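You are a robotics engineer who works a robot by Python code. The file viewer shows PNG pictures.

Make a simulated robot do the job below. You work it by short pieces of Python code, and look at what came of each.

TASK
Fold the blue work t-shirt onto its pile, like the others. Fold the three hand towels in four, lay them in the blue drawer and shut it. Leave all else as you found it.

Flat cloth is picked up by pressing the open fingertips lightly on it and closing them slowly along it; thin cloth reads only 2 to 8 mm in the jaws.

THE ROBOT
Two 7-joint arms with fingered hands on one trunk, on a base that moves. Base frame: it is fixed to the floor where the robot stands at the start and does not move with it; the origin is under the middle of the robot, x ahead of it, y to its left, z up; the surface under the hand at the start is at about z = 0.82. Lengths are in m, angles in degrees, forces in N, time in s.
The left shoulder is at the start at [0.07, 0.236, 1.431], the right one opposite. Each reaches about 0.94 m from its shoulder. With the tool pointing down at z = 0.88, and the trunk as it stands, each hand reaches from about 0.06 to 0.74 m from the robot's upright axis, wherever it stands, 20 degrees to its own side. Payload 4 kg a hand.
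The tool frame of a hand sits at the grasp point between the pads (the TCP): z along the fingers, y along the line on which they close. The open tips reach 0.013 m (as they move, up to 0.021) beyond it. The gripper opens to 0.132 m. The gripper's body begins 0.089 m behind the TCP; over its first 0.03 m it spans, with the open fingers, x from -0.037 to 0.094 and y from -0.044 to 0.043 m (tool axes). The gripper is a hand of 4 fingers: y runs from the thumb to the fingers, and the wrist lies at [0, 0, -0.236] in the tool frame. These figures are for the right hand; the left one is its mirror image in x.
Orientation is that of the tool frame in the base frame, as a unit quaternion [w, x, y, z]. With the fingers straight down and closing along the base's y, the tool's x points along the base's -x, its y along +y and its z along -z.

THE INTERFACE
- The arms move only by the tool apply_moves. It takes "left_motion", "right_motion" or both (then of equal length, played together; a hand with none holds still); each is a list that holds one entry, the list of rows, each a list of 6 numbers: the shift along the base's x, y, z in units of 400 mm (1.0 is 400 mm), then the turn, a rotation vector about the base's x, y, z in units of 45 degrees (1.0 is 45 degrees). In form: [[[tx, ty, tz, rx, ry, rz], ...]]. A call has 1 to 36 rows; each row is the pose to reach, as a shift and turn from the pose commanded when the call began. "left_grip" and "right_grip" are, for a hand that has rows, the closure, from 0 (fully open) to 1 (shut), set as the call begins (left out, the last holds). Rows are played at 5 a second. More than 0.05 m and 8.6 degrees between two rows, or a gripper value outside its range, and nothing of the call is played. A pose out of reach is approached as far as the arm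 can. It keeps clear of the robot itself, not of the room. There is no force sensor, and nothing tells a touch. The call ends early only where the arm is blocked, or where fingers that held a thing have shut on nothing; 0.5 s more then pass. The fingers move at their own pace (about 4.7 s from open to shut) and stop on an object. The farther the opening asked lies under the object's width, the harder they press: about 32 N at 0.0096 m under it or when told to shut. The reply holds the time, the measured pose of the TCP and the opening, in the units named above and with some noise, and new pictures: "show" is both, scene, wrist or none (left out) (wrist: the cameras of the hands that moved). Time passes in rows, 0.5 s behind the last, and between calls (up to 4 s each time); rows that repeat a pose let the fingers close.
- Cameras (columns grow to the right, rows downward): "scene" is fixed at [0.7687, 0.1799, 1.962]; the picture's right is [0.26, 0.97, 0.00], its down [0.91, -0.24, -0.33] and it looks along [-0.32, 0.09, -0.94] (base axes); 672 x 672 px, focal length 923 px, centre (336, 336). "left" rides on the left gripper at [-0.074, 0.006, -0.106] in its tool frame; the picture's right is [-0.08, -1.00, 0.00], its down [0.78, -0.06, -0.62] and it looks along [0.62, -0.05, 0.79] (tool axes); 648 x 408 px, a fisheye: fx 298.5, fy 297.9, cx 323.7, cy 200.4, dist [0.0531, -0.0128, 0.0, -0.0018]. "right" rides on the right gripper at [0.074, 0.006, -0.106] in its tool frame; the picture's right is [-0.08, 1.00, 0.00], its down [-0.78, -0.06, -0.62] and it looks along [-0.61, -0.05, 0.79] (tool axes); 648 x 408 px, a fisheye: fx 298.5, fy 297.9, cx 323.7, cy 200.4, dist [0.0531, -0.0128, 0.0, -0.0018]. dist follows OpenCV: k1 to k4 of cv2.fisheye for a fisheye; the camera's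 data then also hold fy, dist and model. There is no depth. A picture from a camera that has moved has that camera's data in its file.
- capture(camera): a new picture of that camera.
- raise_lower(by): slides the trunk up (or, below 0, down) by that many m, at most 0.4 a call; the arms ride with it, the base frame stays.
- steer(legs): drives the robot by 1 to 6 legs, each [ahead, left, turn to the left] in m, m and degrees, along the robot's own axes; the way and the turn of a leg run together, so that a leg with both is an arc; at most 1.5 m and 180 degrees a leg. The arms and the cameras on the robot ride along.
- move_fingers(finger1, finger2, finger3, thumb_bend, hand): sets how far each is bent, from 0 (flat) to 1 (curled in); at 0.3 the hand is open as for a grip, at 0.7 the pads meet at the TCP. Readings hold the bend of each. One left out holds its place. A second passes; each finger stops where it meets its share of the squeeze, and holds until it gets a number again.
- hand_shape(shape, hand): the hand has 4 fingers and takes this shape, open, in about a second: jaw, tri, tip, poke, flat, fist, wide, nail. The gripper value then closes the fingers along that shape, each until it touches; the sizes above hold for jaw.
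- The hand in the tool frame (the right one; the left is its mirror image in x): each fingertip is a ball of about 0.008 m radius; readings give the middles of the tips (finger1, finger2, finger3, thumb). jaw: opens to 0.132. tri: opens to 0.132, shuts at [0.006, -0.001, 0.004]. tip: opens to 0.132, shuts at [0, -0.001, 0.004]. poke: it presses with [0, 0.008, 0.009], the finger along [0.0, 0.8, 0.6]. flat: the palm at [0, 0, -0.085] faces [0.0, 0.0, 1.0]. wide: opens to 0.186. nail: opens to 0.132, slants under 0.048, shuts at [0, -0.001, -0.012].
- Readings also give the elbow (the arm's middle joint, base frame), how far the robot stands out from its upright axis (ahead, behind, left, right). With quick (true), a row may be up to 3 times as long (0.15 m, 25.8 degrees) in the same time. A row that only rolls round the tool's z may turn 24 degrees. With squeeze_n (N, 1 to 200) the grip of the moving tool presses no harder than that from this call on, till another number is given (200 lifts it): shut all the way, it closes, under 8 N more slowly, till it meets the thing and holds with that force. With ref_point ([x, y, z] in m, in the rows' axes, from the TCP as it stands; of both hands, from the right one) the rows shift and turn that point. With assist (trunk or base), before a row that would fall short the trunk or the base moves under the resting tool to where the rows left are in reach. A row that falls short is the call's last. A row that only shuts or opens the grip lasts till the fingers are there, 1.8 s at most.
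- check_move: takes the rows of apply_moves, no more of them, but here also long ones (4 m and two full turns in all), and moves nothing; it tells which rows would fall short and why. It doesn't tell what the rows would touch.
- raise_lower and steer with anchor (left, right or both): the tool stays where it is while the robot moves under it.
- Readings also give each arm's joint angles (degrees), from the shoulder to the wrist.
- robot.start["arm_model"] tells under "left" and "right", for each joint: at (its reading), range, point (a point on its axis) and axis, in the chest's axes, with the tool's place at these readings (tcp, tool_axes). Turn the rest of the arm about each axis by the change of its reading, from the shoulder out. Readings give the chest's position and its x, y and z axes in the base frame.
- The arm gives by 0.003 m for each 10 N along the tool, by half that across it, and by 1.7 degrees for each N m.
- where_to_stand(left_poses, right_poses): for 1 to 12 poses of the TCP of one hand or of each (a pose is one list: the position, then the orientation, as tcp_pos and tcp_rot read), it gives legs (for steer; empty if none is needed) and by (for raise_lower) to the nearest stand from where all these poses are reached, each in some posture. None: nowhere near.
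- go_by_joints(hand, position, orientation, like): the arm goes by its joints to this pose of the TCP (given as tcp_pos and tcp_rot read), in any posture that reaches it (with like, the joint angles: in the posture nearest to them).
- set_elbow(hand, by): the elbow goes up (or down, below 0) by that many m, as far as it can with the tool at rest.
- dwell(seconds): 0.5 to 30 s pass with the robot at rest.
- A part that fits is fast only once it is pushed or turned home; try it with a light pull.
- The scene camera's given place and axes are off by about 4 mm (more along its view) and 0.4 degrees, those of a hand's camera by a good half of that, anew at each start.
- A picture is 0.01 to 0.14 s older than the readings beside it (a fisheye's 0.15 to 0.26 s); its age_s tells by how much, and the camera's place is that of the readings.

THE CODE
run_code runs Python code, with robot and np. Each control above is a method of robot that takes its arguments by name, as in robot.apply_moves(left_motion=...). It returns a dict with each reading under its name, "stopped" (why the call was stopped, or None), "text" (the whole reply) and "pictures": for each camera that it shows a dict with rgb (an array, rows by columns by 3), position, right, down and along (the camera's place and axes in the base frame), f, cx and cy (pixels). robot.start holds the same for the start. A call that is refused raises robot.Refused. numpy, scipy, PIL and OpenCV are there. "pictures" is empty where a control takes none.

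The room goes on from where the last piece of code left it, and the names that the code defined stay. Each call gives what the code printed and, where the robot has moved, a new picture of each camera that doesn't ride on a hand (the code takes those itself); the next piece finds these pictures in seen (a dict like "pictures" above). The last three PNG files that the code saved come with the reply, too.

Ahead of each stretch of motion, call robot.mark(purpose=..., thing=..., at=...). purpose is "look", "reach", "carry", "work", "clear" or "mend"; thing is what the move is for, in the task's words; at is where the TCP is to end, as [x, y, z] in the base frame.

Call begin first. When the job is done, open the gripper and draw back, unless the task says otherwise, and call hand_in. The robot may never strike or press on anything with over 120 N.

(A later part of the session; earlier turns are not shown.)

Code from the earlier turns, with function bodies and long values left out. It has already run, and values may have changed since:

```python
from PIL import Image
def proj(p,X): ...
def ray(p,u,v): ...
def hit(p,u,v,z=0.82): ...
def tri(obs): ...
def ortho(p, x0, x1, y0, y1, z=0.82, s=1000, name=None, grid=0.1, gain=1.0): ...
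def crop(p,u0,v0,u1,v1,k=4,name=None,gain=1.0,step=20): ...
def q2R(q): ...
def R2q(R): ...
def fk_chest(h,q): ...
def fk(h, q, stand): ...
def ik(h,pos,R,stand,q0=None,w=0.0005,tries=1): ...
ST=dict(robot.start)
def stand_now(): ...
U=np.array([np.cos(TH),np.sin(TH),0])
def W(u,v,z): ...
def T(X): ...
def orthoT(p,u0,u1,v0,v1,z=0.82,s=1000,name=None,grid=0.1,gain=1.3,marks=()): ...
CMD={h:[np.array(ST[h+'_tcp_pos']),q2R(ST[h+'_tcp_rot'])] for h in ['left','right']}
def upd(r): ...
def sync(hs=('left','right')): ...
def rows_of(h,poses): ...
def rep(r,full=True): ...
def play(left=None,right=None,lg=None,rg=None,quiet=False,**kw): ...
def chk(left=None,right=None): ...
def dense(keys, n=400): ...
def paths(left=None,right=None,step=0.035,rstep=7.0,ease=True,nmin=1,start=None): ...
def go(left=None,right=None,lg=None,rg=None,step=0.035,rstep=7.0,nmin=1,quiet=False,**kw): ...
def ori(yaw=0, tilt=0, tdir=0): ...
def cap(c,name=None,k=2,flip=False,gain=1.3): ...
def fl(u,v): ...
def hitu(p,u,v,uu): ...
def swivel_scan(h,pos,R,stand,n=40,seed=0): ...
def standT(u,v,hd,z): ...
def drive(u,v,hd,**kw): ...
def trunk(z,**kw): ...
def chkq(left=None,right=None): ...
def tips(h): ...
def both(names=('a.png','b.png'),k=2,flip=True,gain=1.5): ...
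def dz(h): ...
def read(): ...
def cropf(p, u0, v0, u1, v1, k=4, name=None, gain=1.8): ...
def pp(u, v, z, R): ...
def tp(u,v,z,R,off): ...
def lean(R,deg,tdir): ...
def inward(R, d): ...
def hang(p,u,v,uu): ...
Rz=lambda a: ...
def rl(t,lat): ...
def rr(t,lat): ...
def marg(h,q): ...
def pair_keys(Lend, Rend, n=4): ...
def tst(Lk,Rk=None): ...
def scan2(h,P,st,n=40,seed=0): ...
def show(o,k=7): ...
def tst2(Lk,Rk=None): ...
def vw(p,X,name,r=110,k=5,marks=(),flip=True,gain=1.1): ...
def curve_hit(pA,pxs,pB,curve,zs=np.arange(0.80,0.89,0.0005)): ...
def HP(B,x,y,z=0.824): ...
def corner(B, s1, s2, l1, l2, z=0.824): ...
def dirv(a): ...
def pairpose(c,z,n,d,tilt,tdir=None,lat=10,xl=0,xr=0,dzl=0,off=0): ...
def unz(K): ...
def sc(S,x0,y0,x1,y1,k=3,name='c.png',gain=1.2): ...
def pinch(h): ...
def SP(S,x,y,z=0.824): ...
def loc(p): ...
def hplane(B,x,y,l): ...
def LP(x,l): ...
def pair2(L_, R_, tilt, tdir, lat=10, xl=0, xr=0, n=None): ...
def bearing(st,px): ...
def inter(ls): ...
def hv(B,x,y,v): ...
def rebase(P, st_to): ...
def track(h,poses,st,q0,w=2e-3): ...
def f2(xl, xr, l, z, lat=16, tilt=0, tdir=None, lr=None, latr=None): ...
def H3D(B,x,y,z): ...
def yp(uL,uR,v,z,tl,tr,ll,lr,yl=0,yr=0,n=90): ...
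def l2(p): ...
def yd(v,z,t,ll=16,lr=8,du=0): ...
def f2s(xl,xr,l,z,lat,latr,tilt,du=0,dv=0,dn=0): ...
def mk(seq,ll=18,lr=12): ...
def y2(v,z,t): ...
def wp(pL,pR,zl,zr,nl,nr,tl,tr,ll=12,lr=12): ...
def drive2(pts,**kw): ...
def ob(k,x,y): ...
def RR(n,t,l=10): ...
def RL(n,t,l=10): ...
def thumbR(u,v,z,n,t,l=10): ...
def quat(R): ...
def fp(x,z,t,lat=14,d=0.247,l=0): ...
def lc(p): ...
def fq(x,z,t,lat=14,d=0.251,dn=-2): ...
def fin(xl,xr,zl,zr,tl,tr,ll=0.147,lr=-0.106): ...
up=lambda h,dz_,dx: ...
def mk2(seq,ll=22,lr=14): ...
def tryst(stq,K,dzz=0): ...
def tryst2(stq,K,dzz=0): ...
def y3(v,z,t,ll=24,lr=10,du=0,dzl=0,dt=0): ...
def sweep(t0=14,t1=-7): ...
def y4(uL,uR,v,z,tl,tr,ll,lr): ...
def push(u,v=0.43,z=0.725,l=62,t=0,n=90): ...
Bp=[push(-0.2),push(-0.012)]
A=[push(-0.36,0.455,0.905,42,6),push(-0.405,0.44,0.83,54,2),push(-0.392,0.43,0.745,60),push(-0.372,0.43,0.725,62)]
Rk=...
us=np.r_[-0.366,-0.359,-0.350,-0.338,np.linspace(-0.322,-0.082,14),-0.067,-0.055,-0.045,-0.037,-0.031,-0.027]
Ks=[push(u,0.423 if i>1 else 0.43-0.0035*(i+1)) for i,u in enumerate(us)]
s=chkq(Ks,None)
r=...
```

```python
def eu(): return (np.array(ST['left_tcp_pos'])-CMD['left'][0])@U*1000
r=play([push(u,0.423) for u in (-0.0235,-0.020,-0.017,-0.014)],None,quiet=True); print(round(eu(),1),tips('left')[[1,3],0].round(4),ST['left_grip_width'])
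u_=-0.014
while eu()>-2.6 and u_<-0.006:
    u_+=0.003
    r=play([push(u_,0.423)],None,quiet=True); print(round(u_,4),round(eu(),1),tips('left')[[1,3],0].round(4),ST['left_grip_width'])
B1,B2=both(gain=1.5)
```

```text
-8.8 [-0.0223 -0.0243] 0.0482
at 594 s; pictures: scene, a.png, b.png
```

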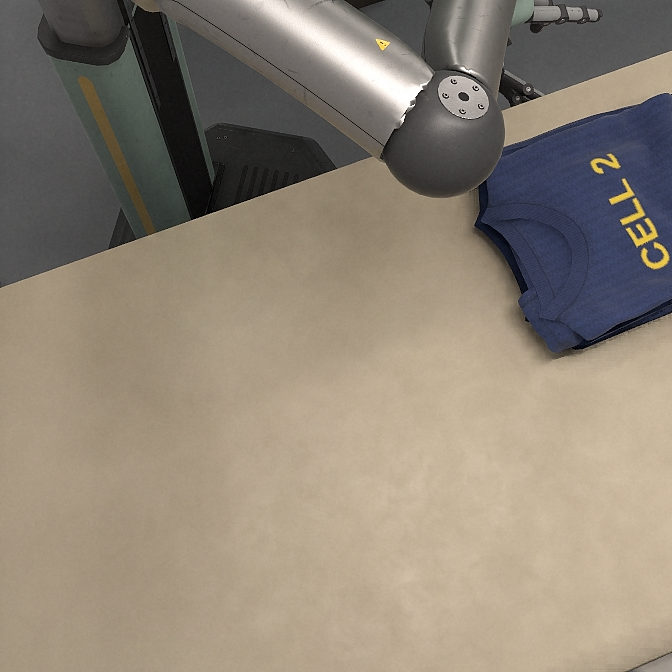

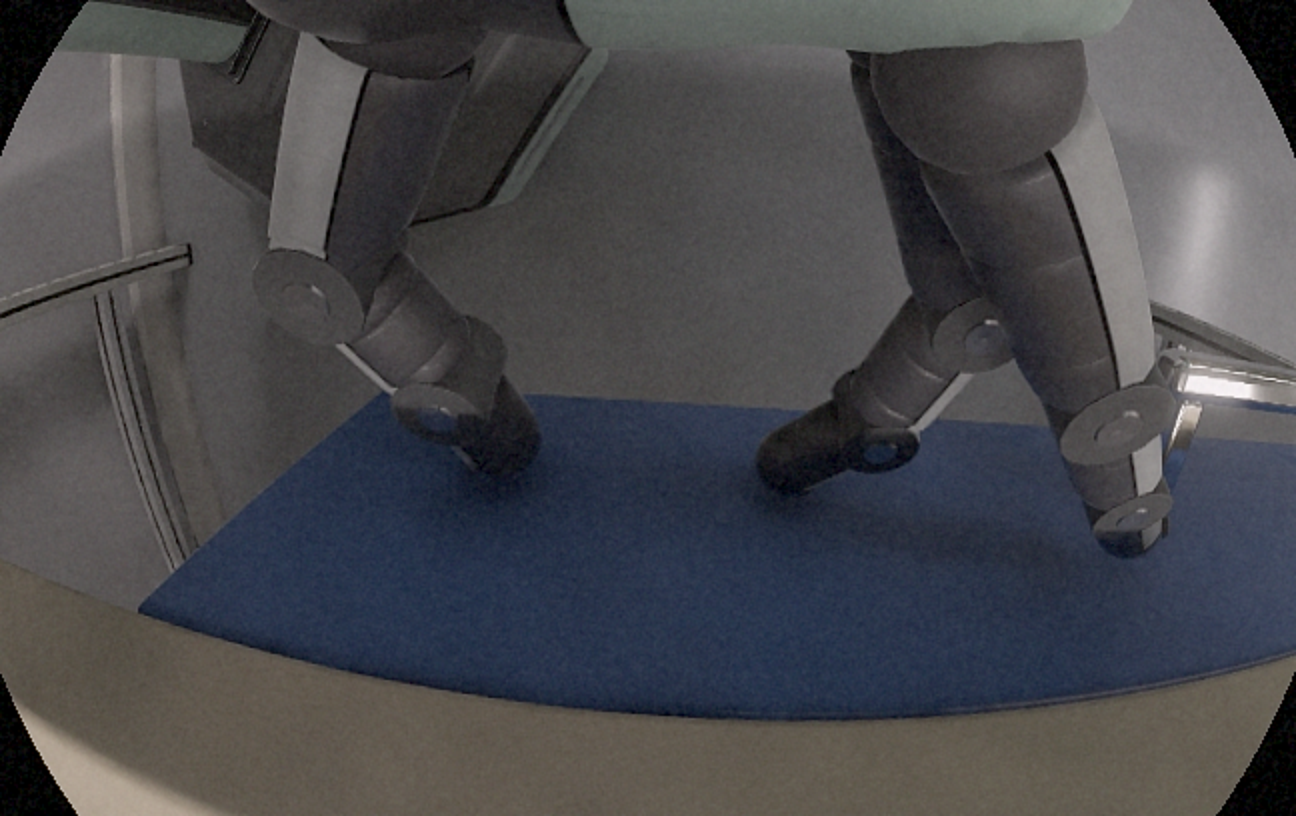

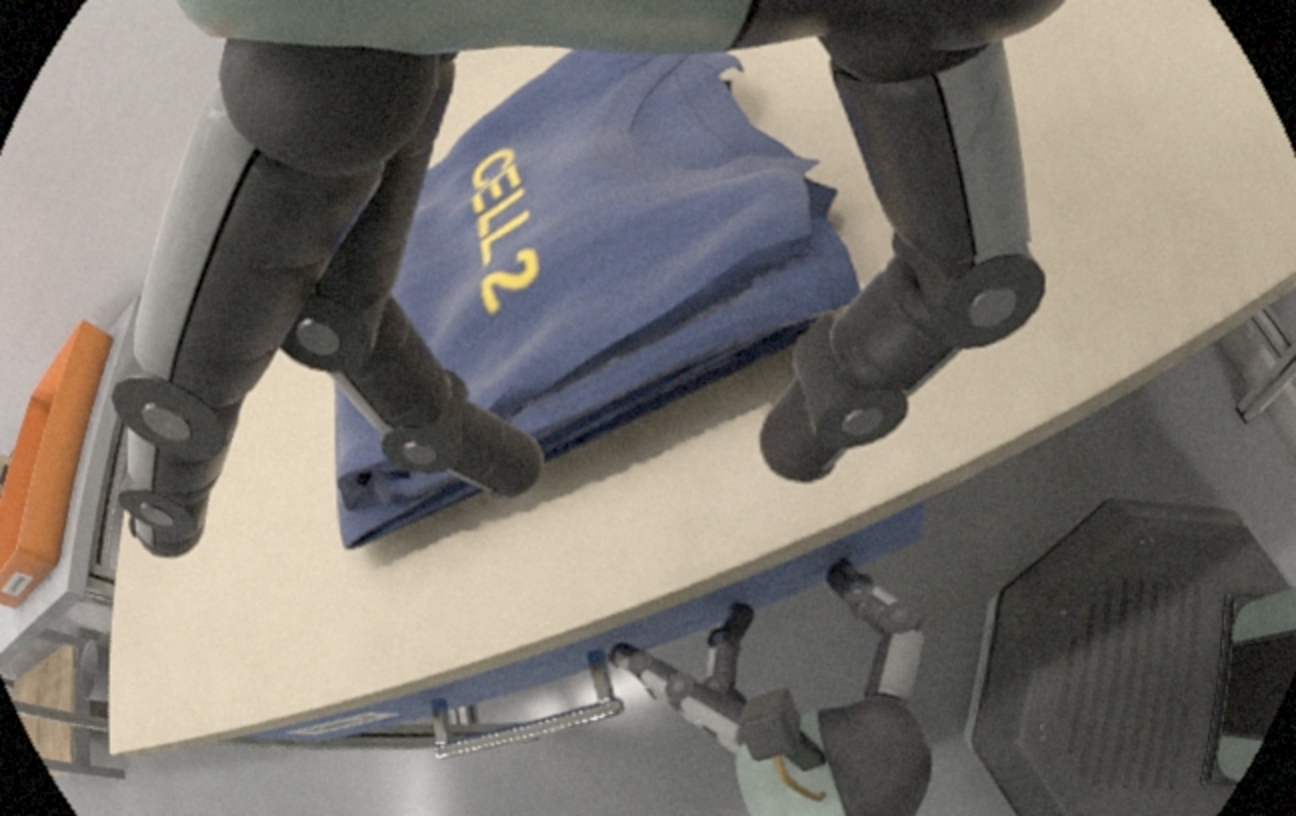

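```python
Lend=push(-0.27,0.40,0.90,40,10)
robot.mark(purpose='clear',thing='blue drawer',at=[float(x) for x in Lend[0]])
r=play([push(u,0.423) for u in (-0.022,-0.032,-0.05,-0.075,-0.10)],None,quiet=True)
Lk=[push(-0.17,0.415,0.77,56,3),Lend]; Rk=[pp(-0.045,0.40,0.99,RR(74,25,10)),pp(-0.05,0.385,1.0,RR(70,26,10))]
s=tst2(Lk,Rk); print(s)
if 'every' in s:
    r=go(Lk,Rk,lg=0.0,rg=0.0,step=0.025,nmin=14)
B1,B2=both(gain=1.4)
```

```text
every row is in reach
t=598.6 stopped=None
 L uvz=[-0.273   0.3987  0.9035] err_mm=[ 0.2 -0.6 -0.3] 0.4deg w=0.132 q=[-44.2, 29.7, 11.7, 136.0, -51.5, -30.3, 104.3] elb=[-0.69  0.17  1.13]
 R uvz=[-0.0485  0.3822  1.0039] err_mm=[ 1.4 -0.4 -0.5] 0.3deg w=0.132 q=[75.2, 26.8, -91.6, 130.4, -79.3, -41.0, 172.2] elb=[0.23 0.16 1.29]
 base=[-0.11, 0.1839, 63.6] chest z=1.3683 out=[0.52, 0.29, 0.49, 0.42]
at 599 s; pictures: scene, a.png, b.png
```

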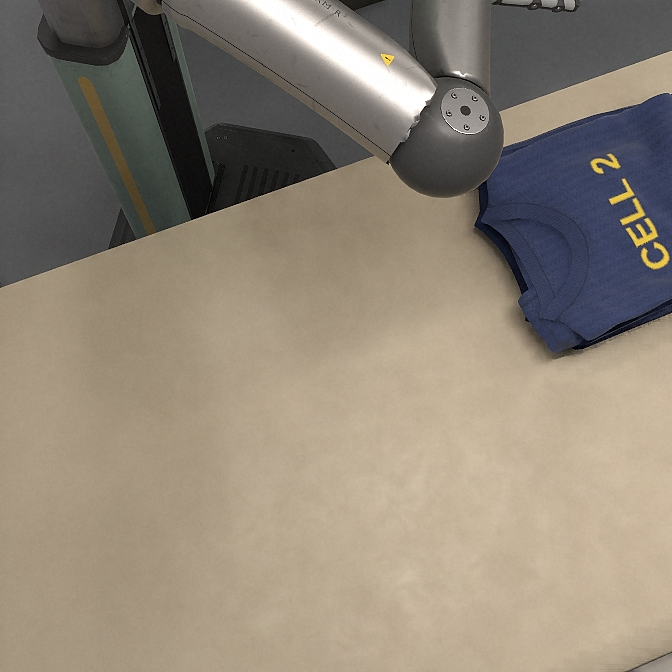

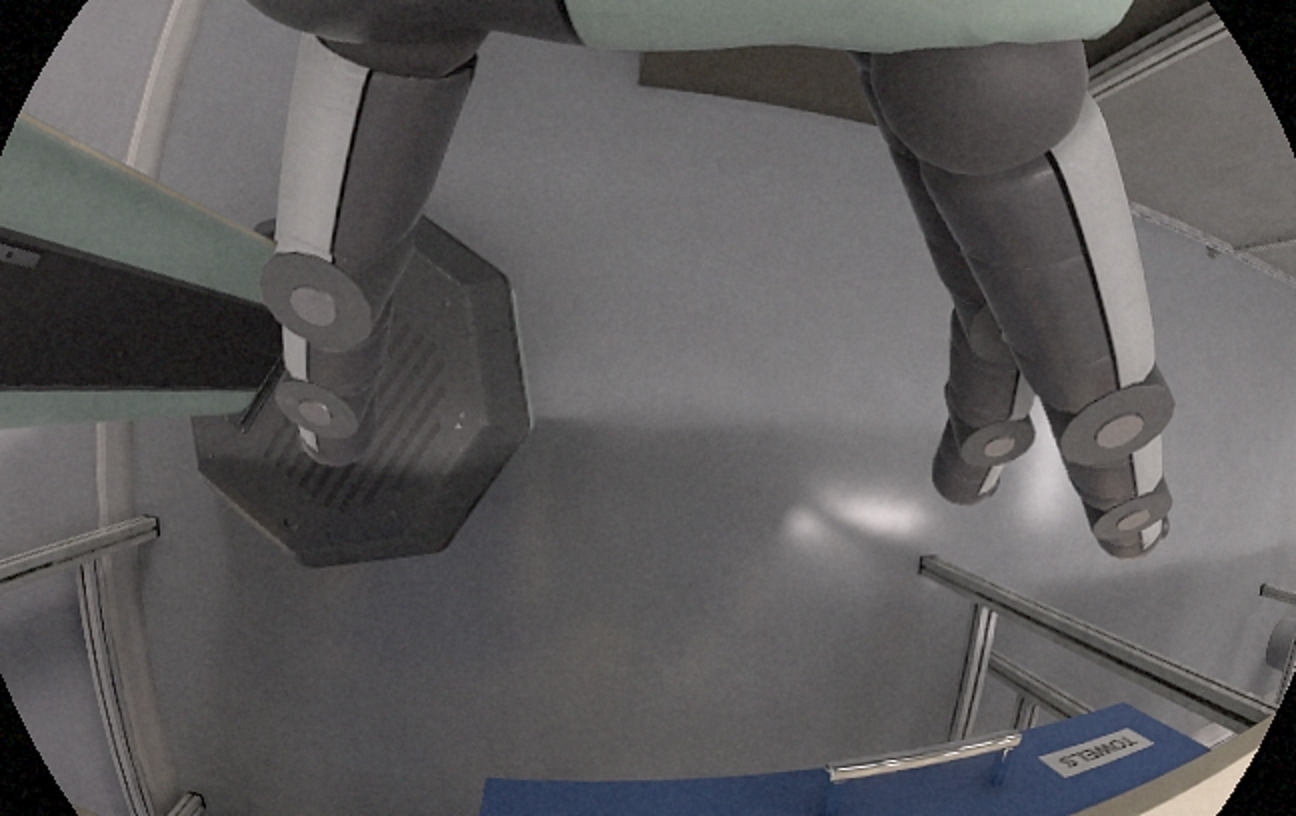

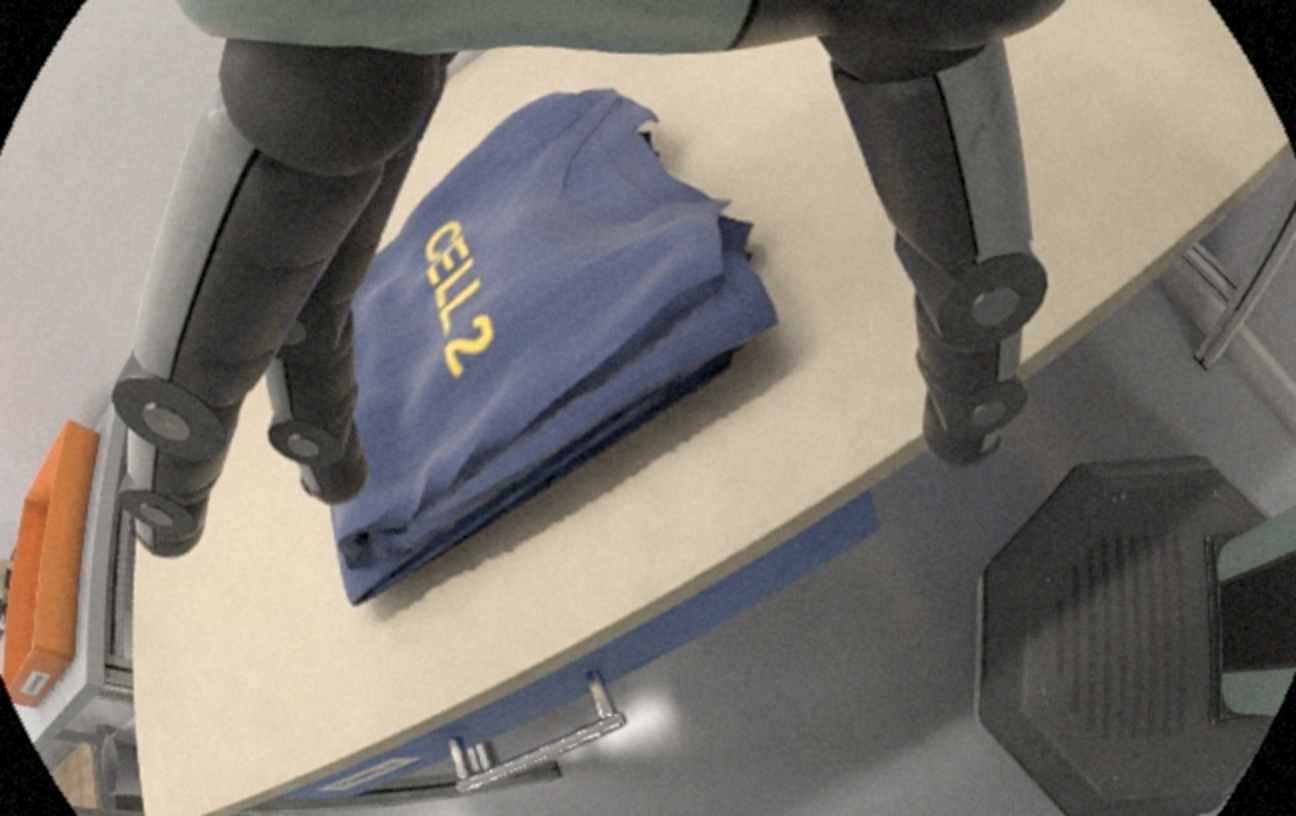

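```python
print('handle R cam',H3D(B2,622,718,0.733),H3D(B2,462,785,0.733),'table edge',H3D(B2,600,628,0.82),H3D(B2,860,478,0.82))
print('handle L cam',H3D(B1,832,772,0.731),H3D(B1,1018,739,0.731))
S0=robot.start['pictures']['scene']; S=cap('scene')
I=Image.new('RGB',(1344,672)); I.paste(Image.fromarray(S0['rgb']),(0,0)); I.paste(Image.fromarray(S['rgb']),(672,0)); I.save('c.png')
orthoT(B2,-0.05,0.45,0.22,0.74,z=0.865,s=1500,name='b.png',grid=0.05,gain=1.3)
```

```text
handle R cam [-0.053  0.545  0.733] [-0.052  0.699  0.733] table edge [-0.017  0.494  0.82 ] [-0.019  0.334  0.82 ]
handle L cam [-0.055  0.549  0.731] [-0.053  0.702  0.731]
at 599 s; pictures: c.png, b.png
```

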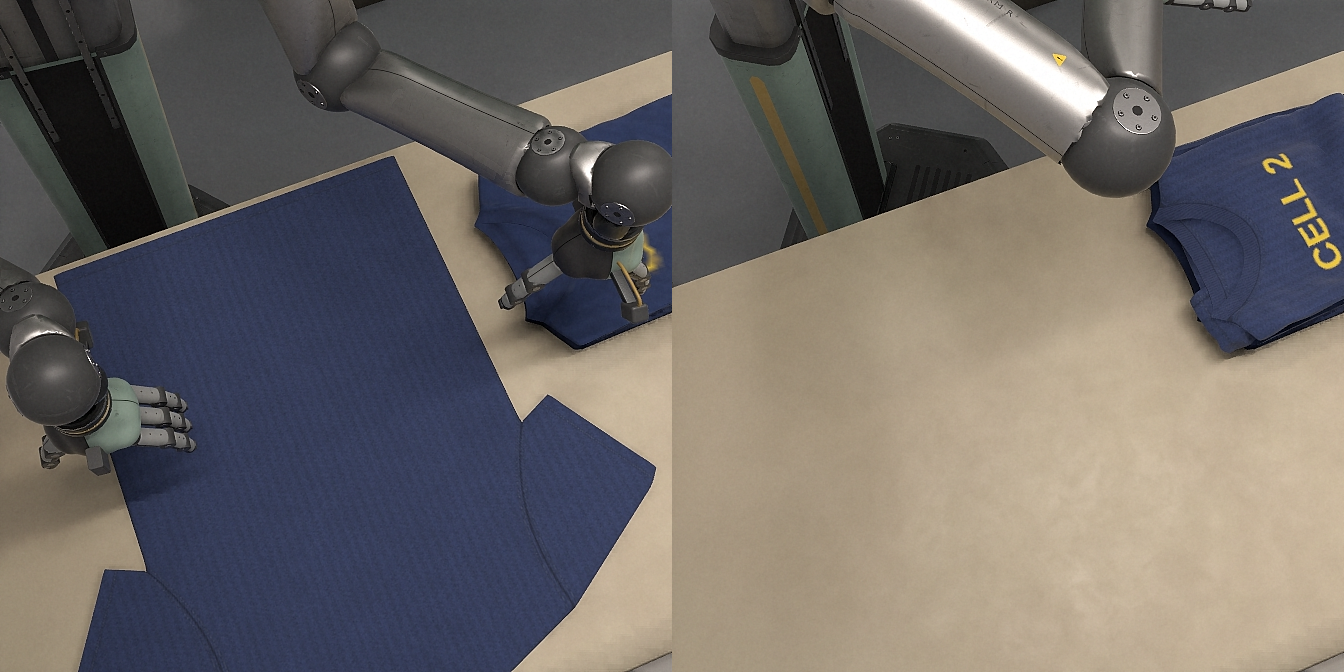

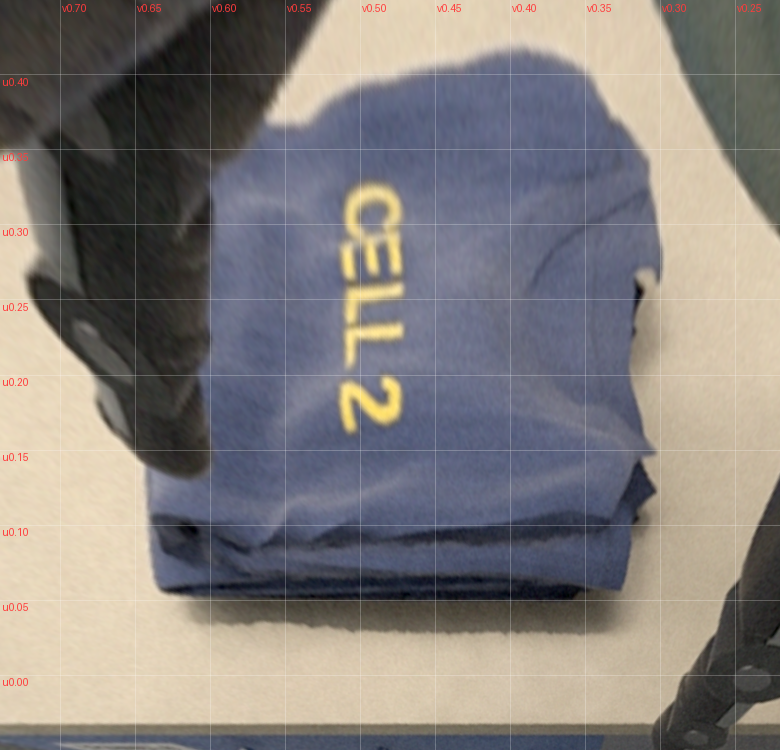

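Request:
hand_in()

```text
Handed in.
```

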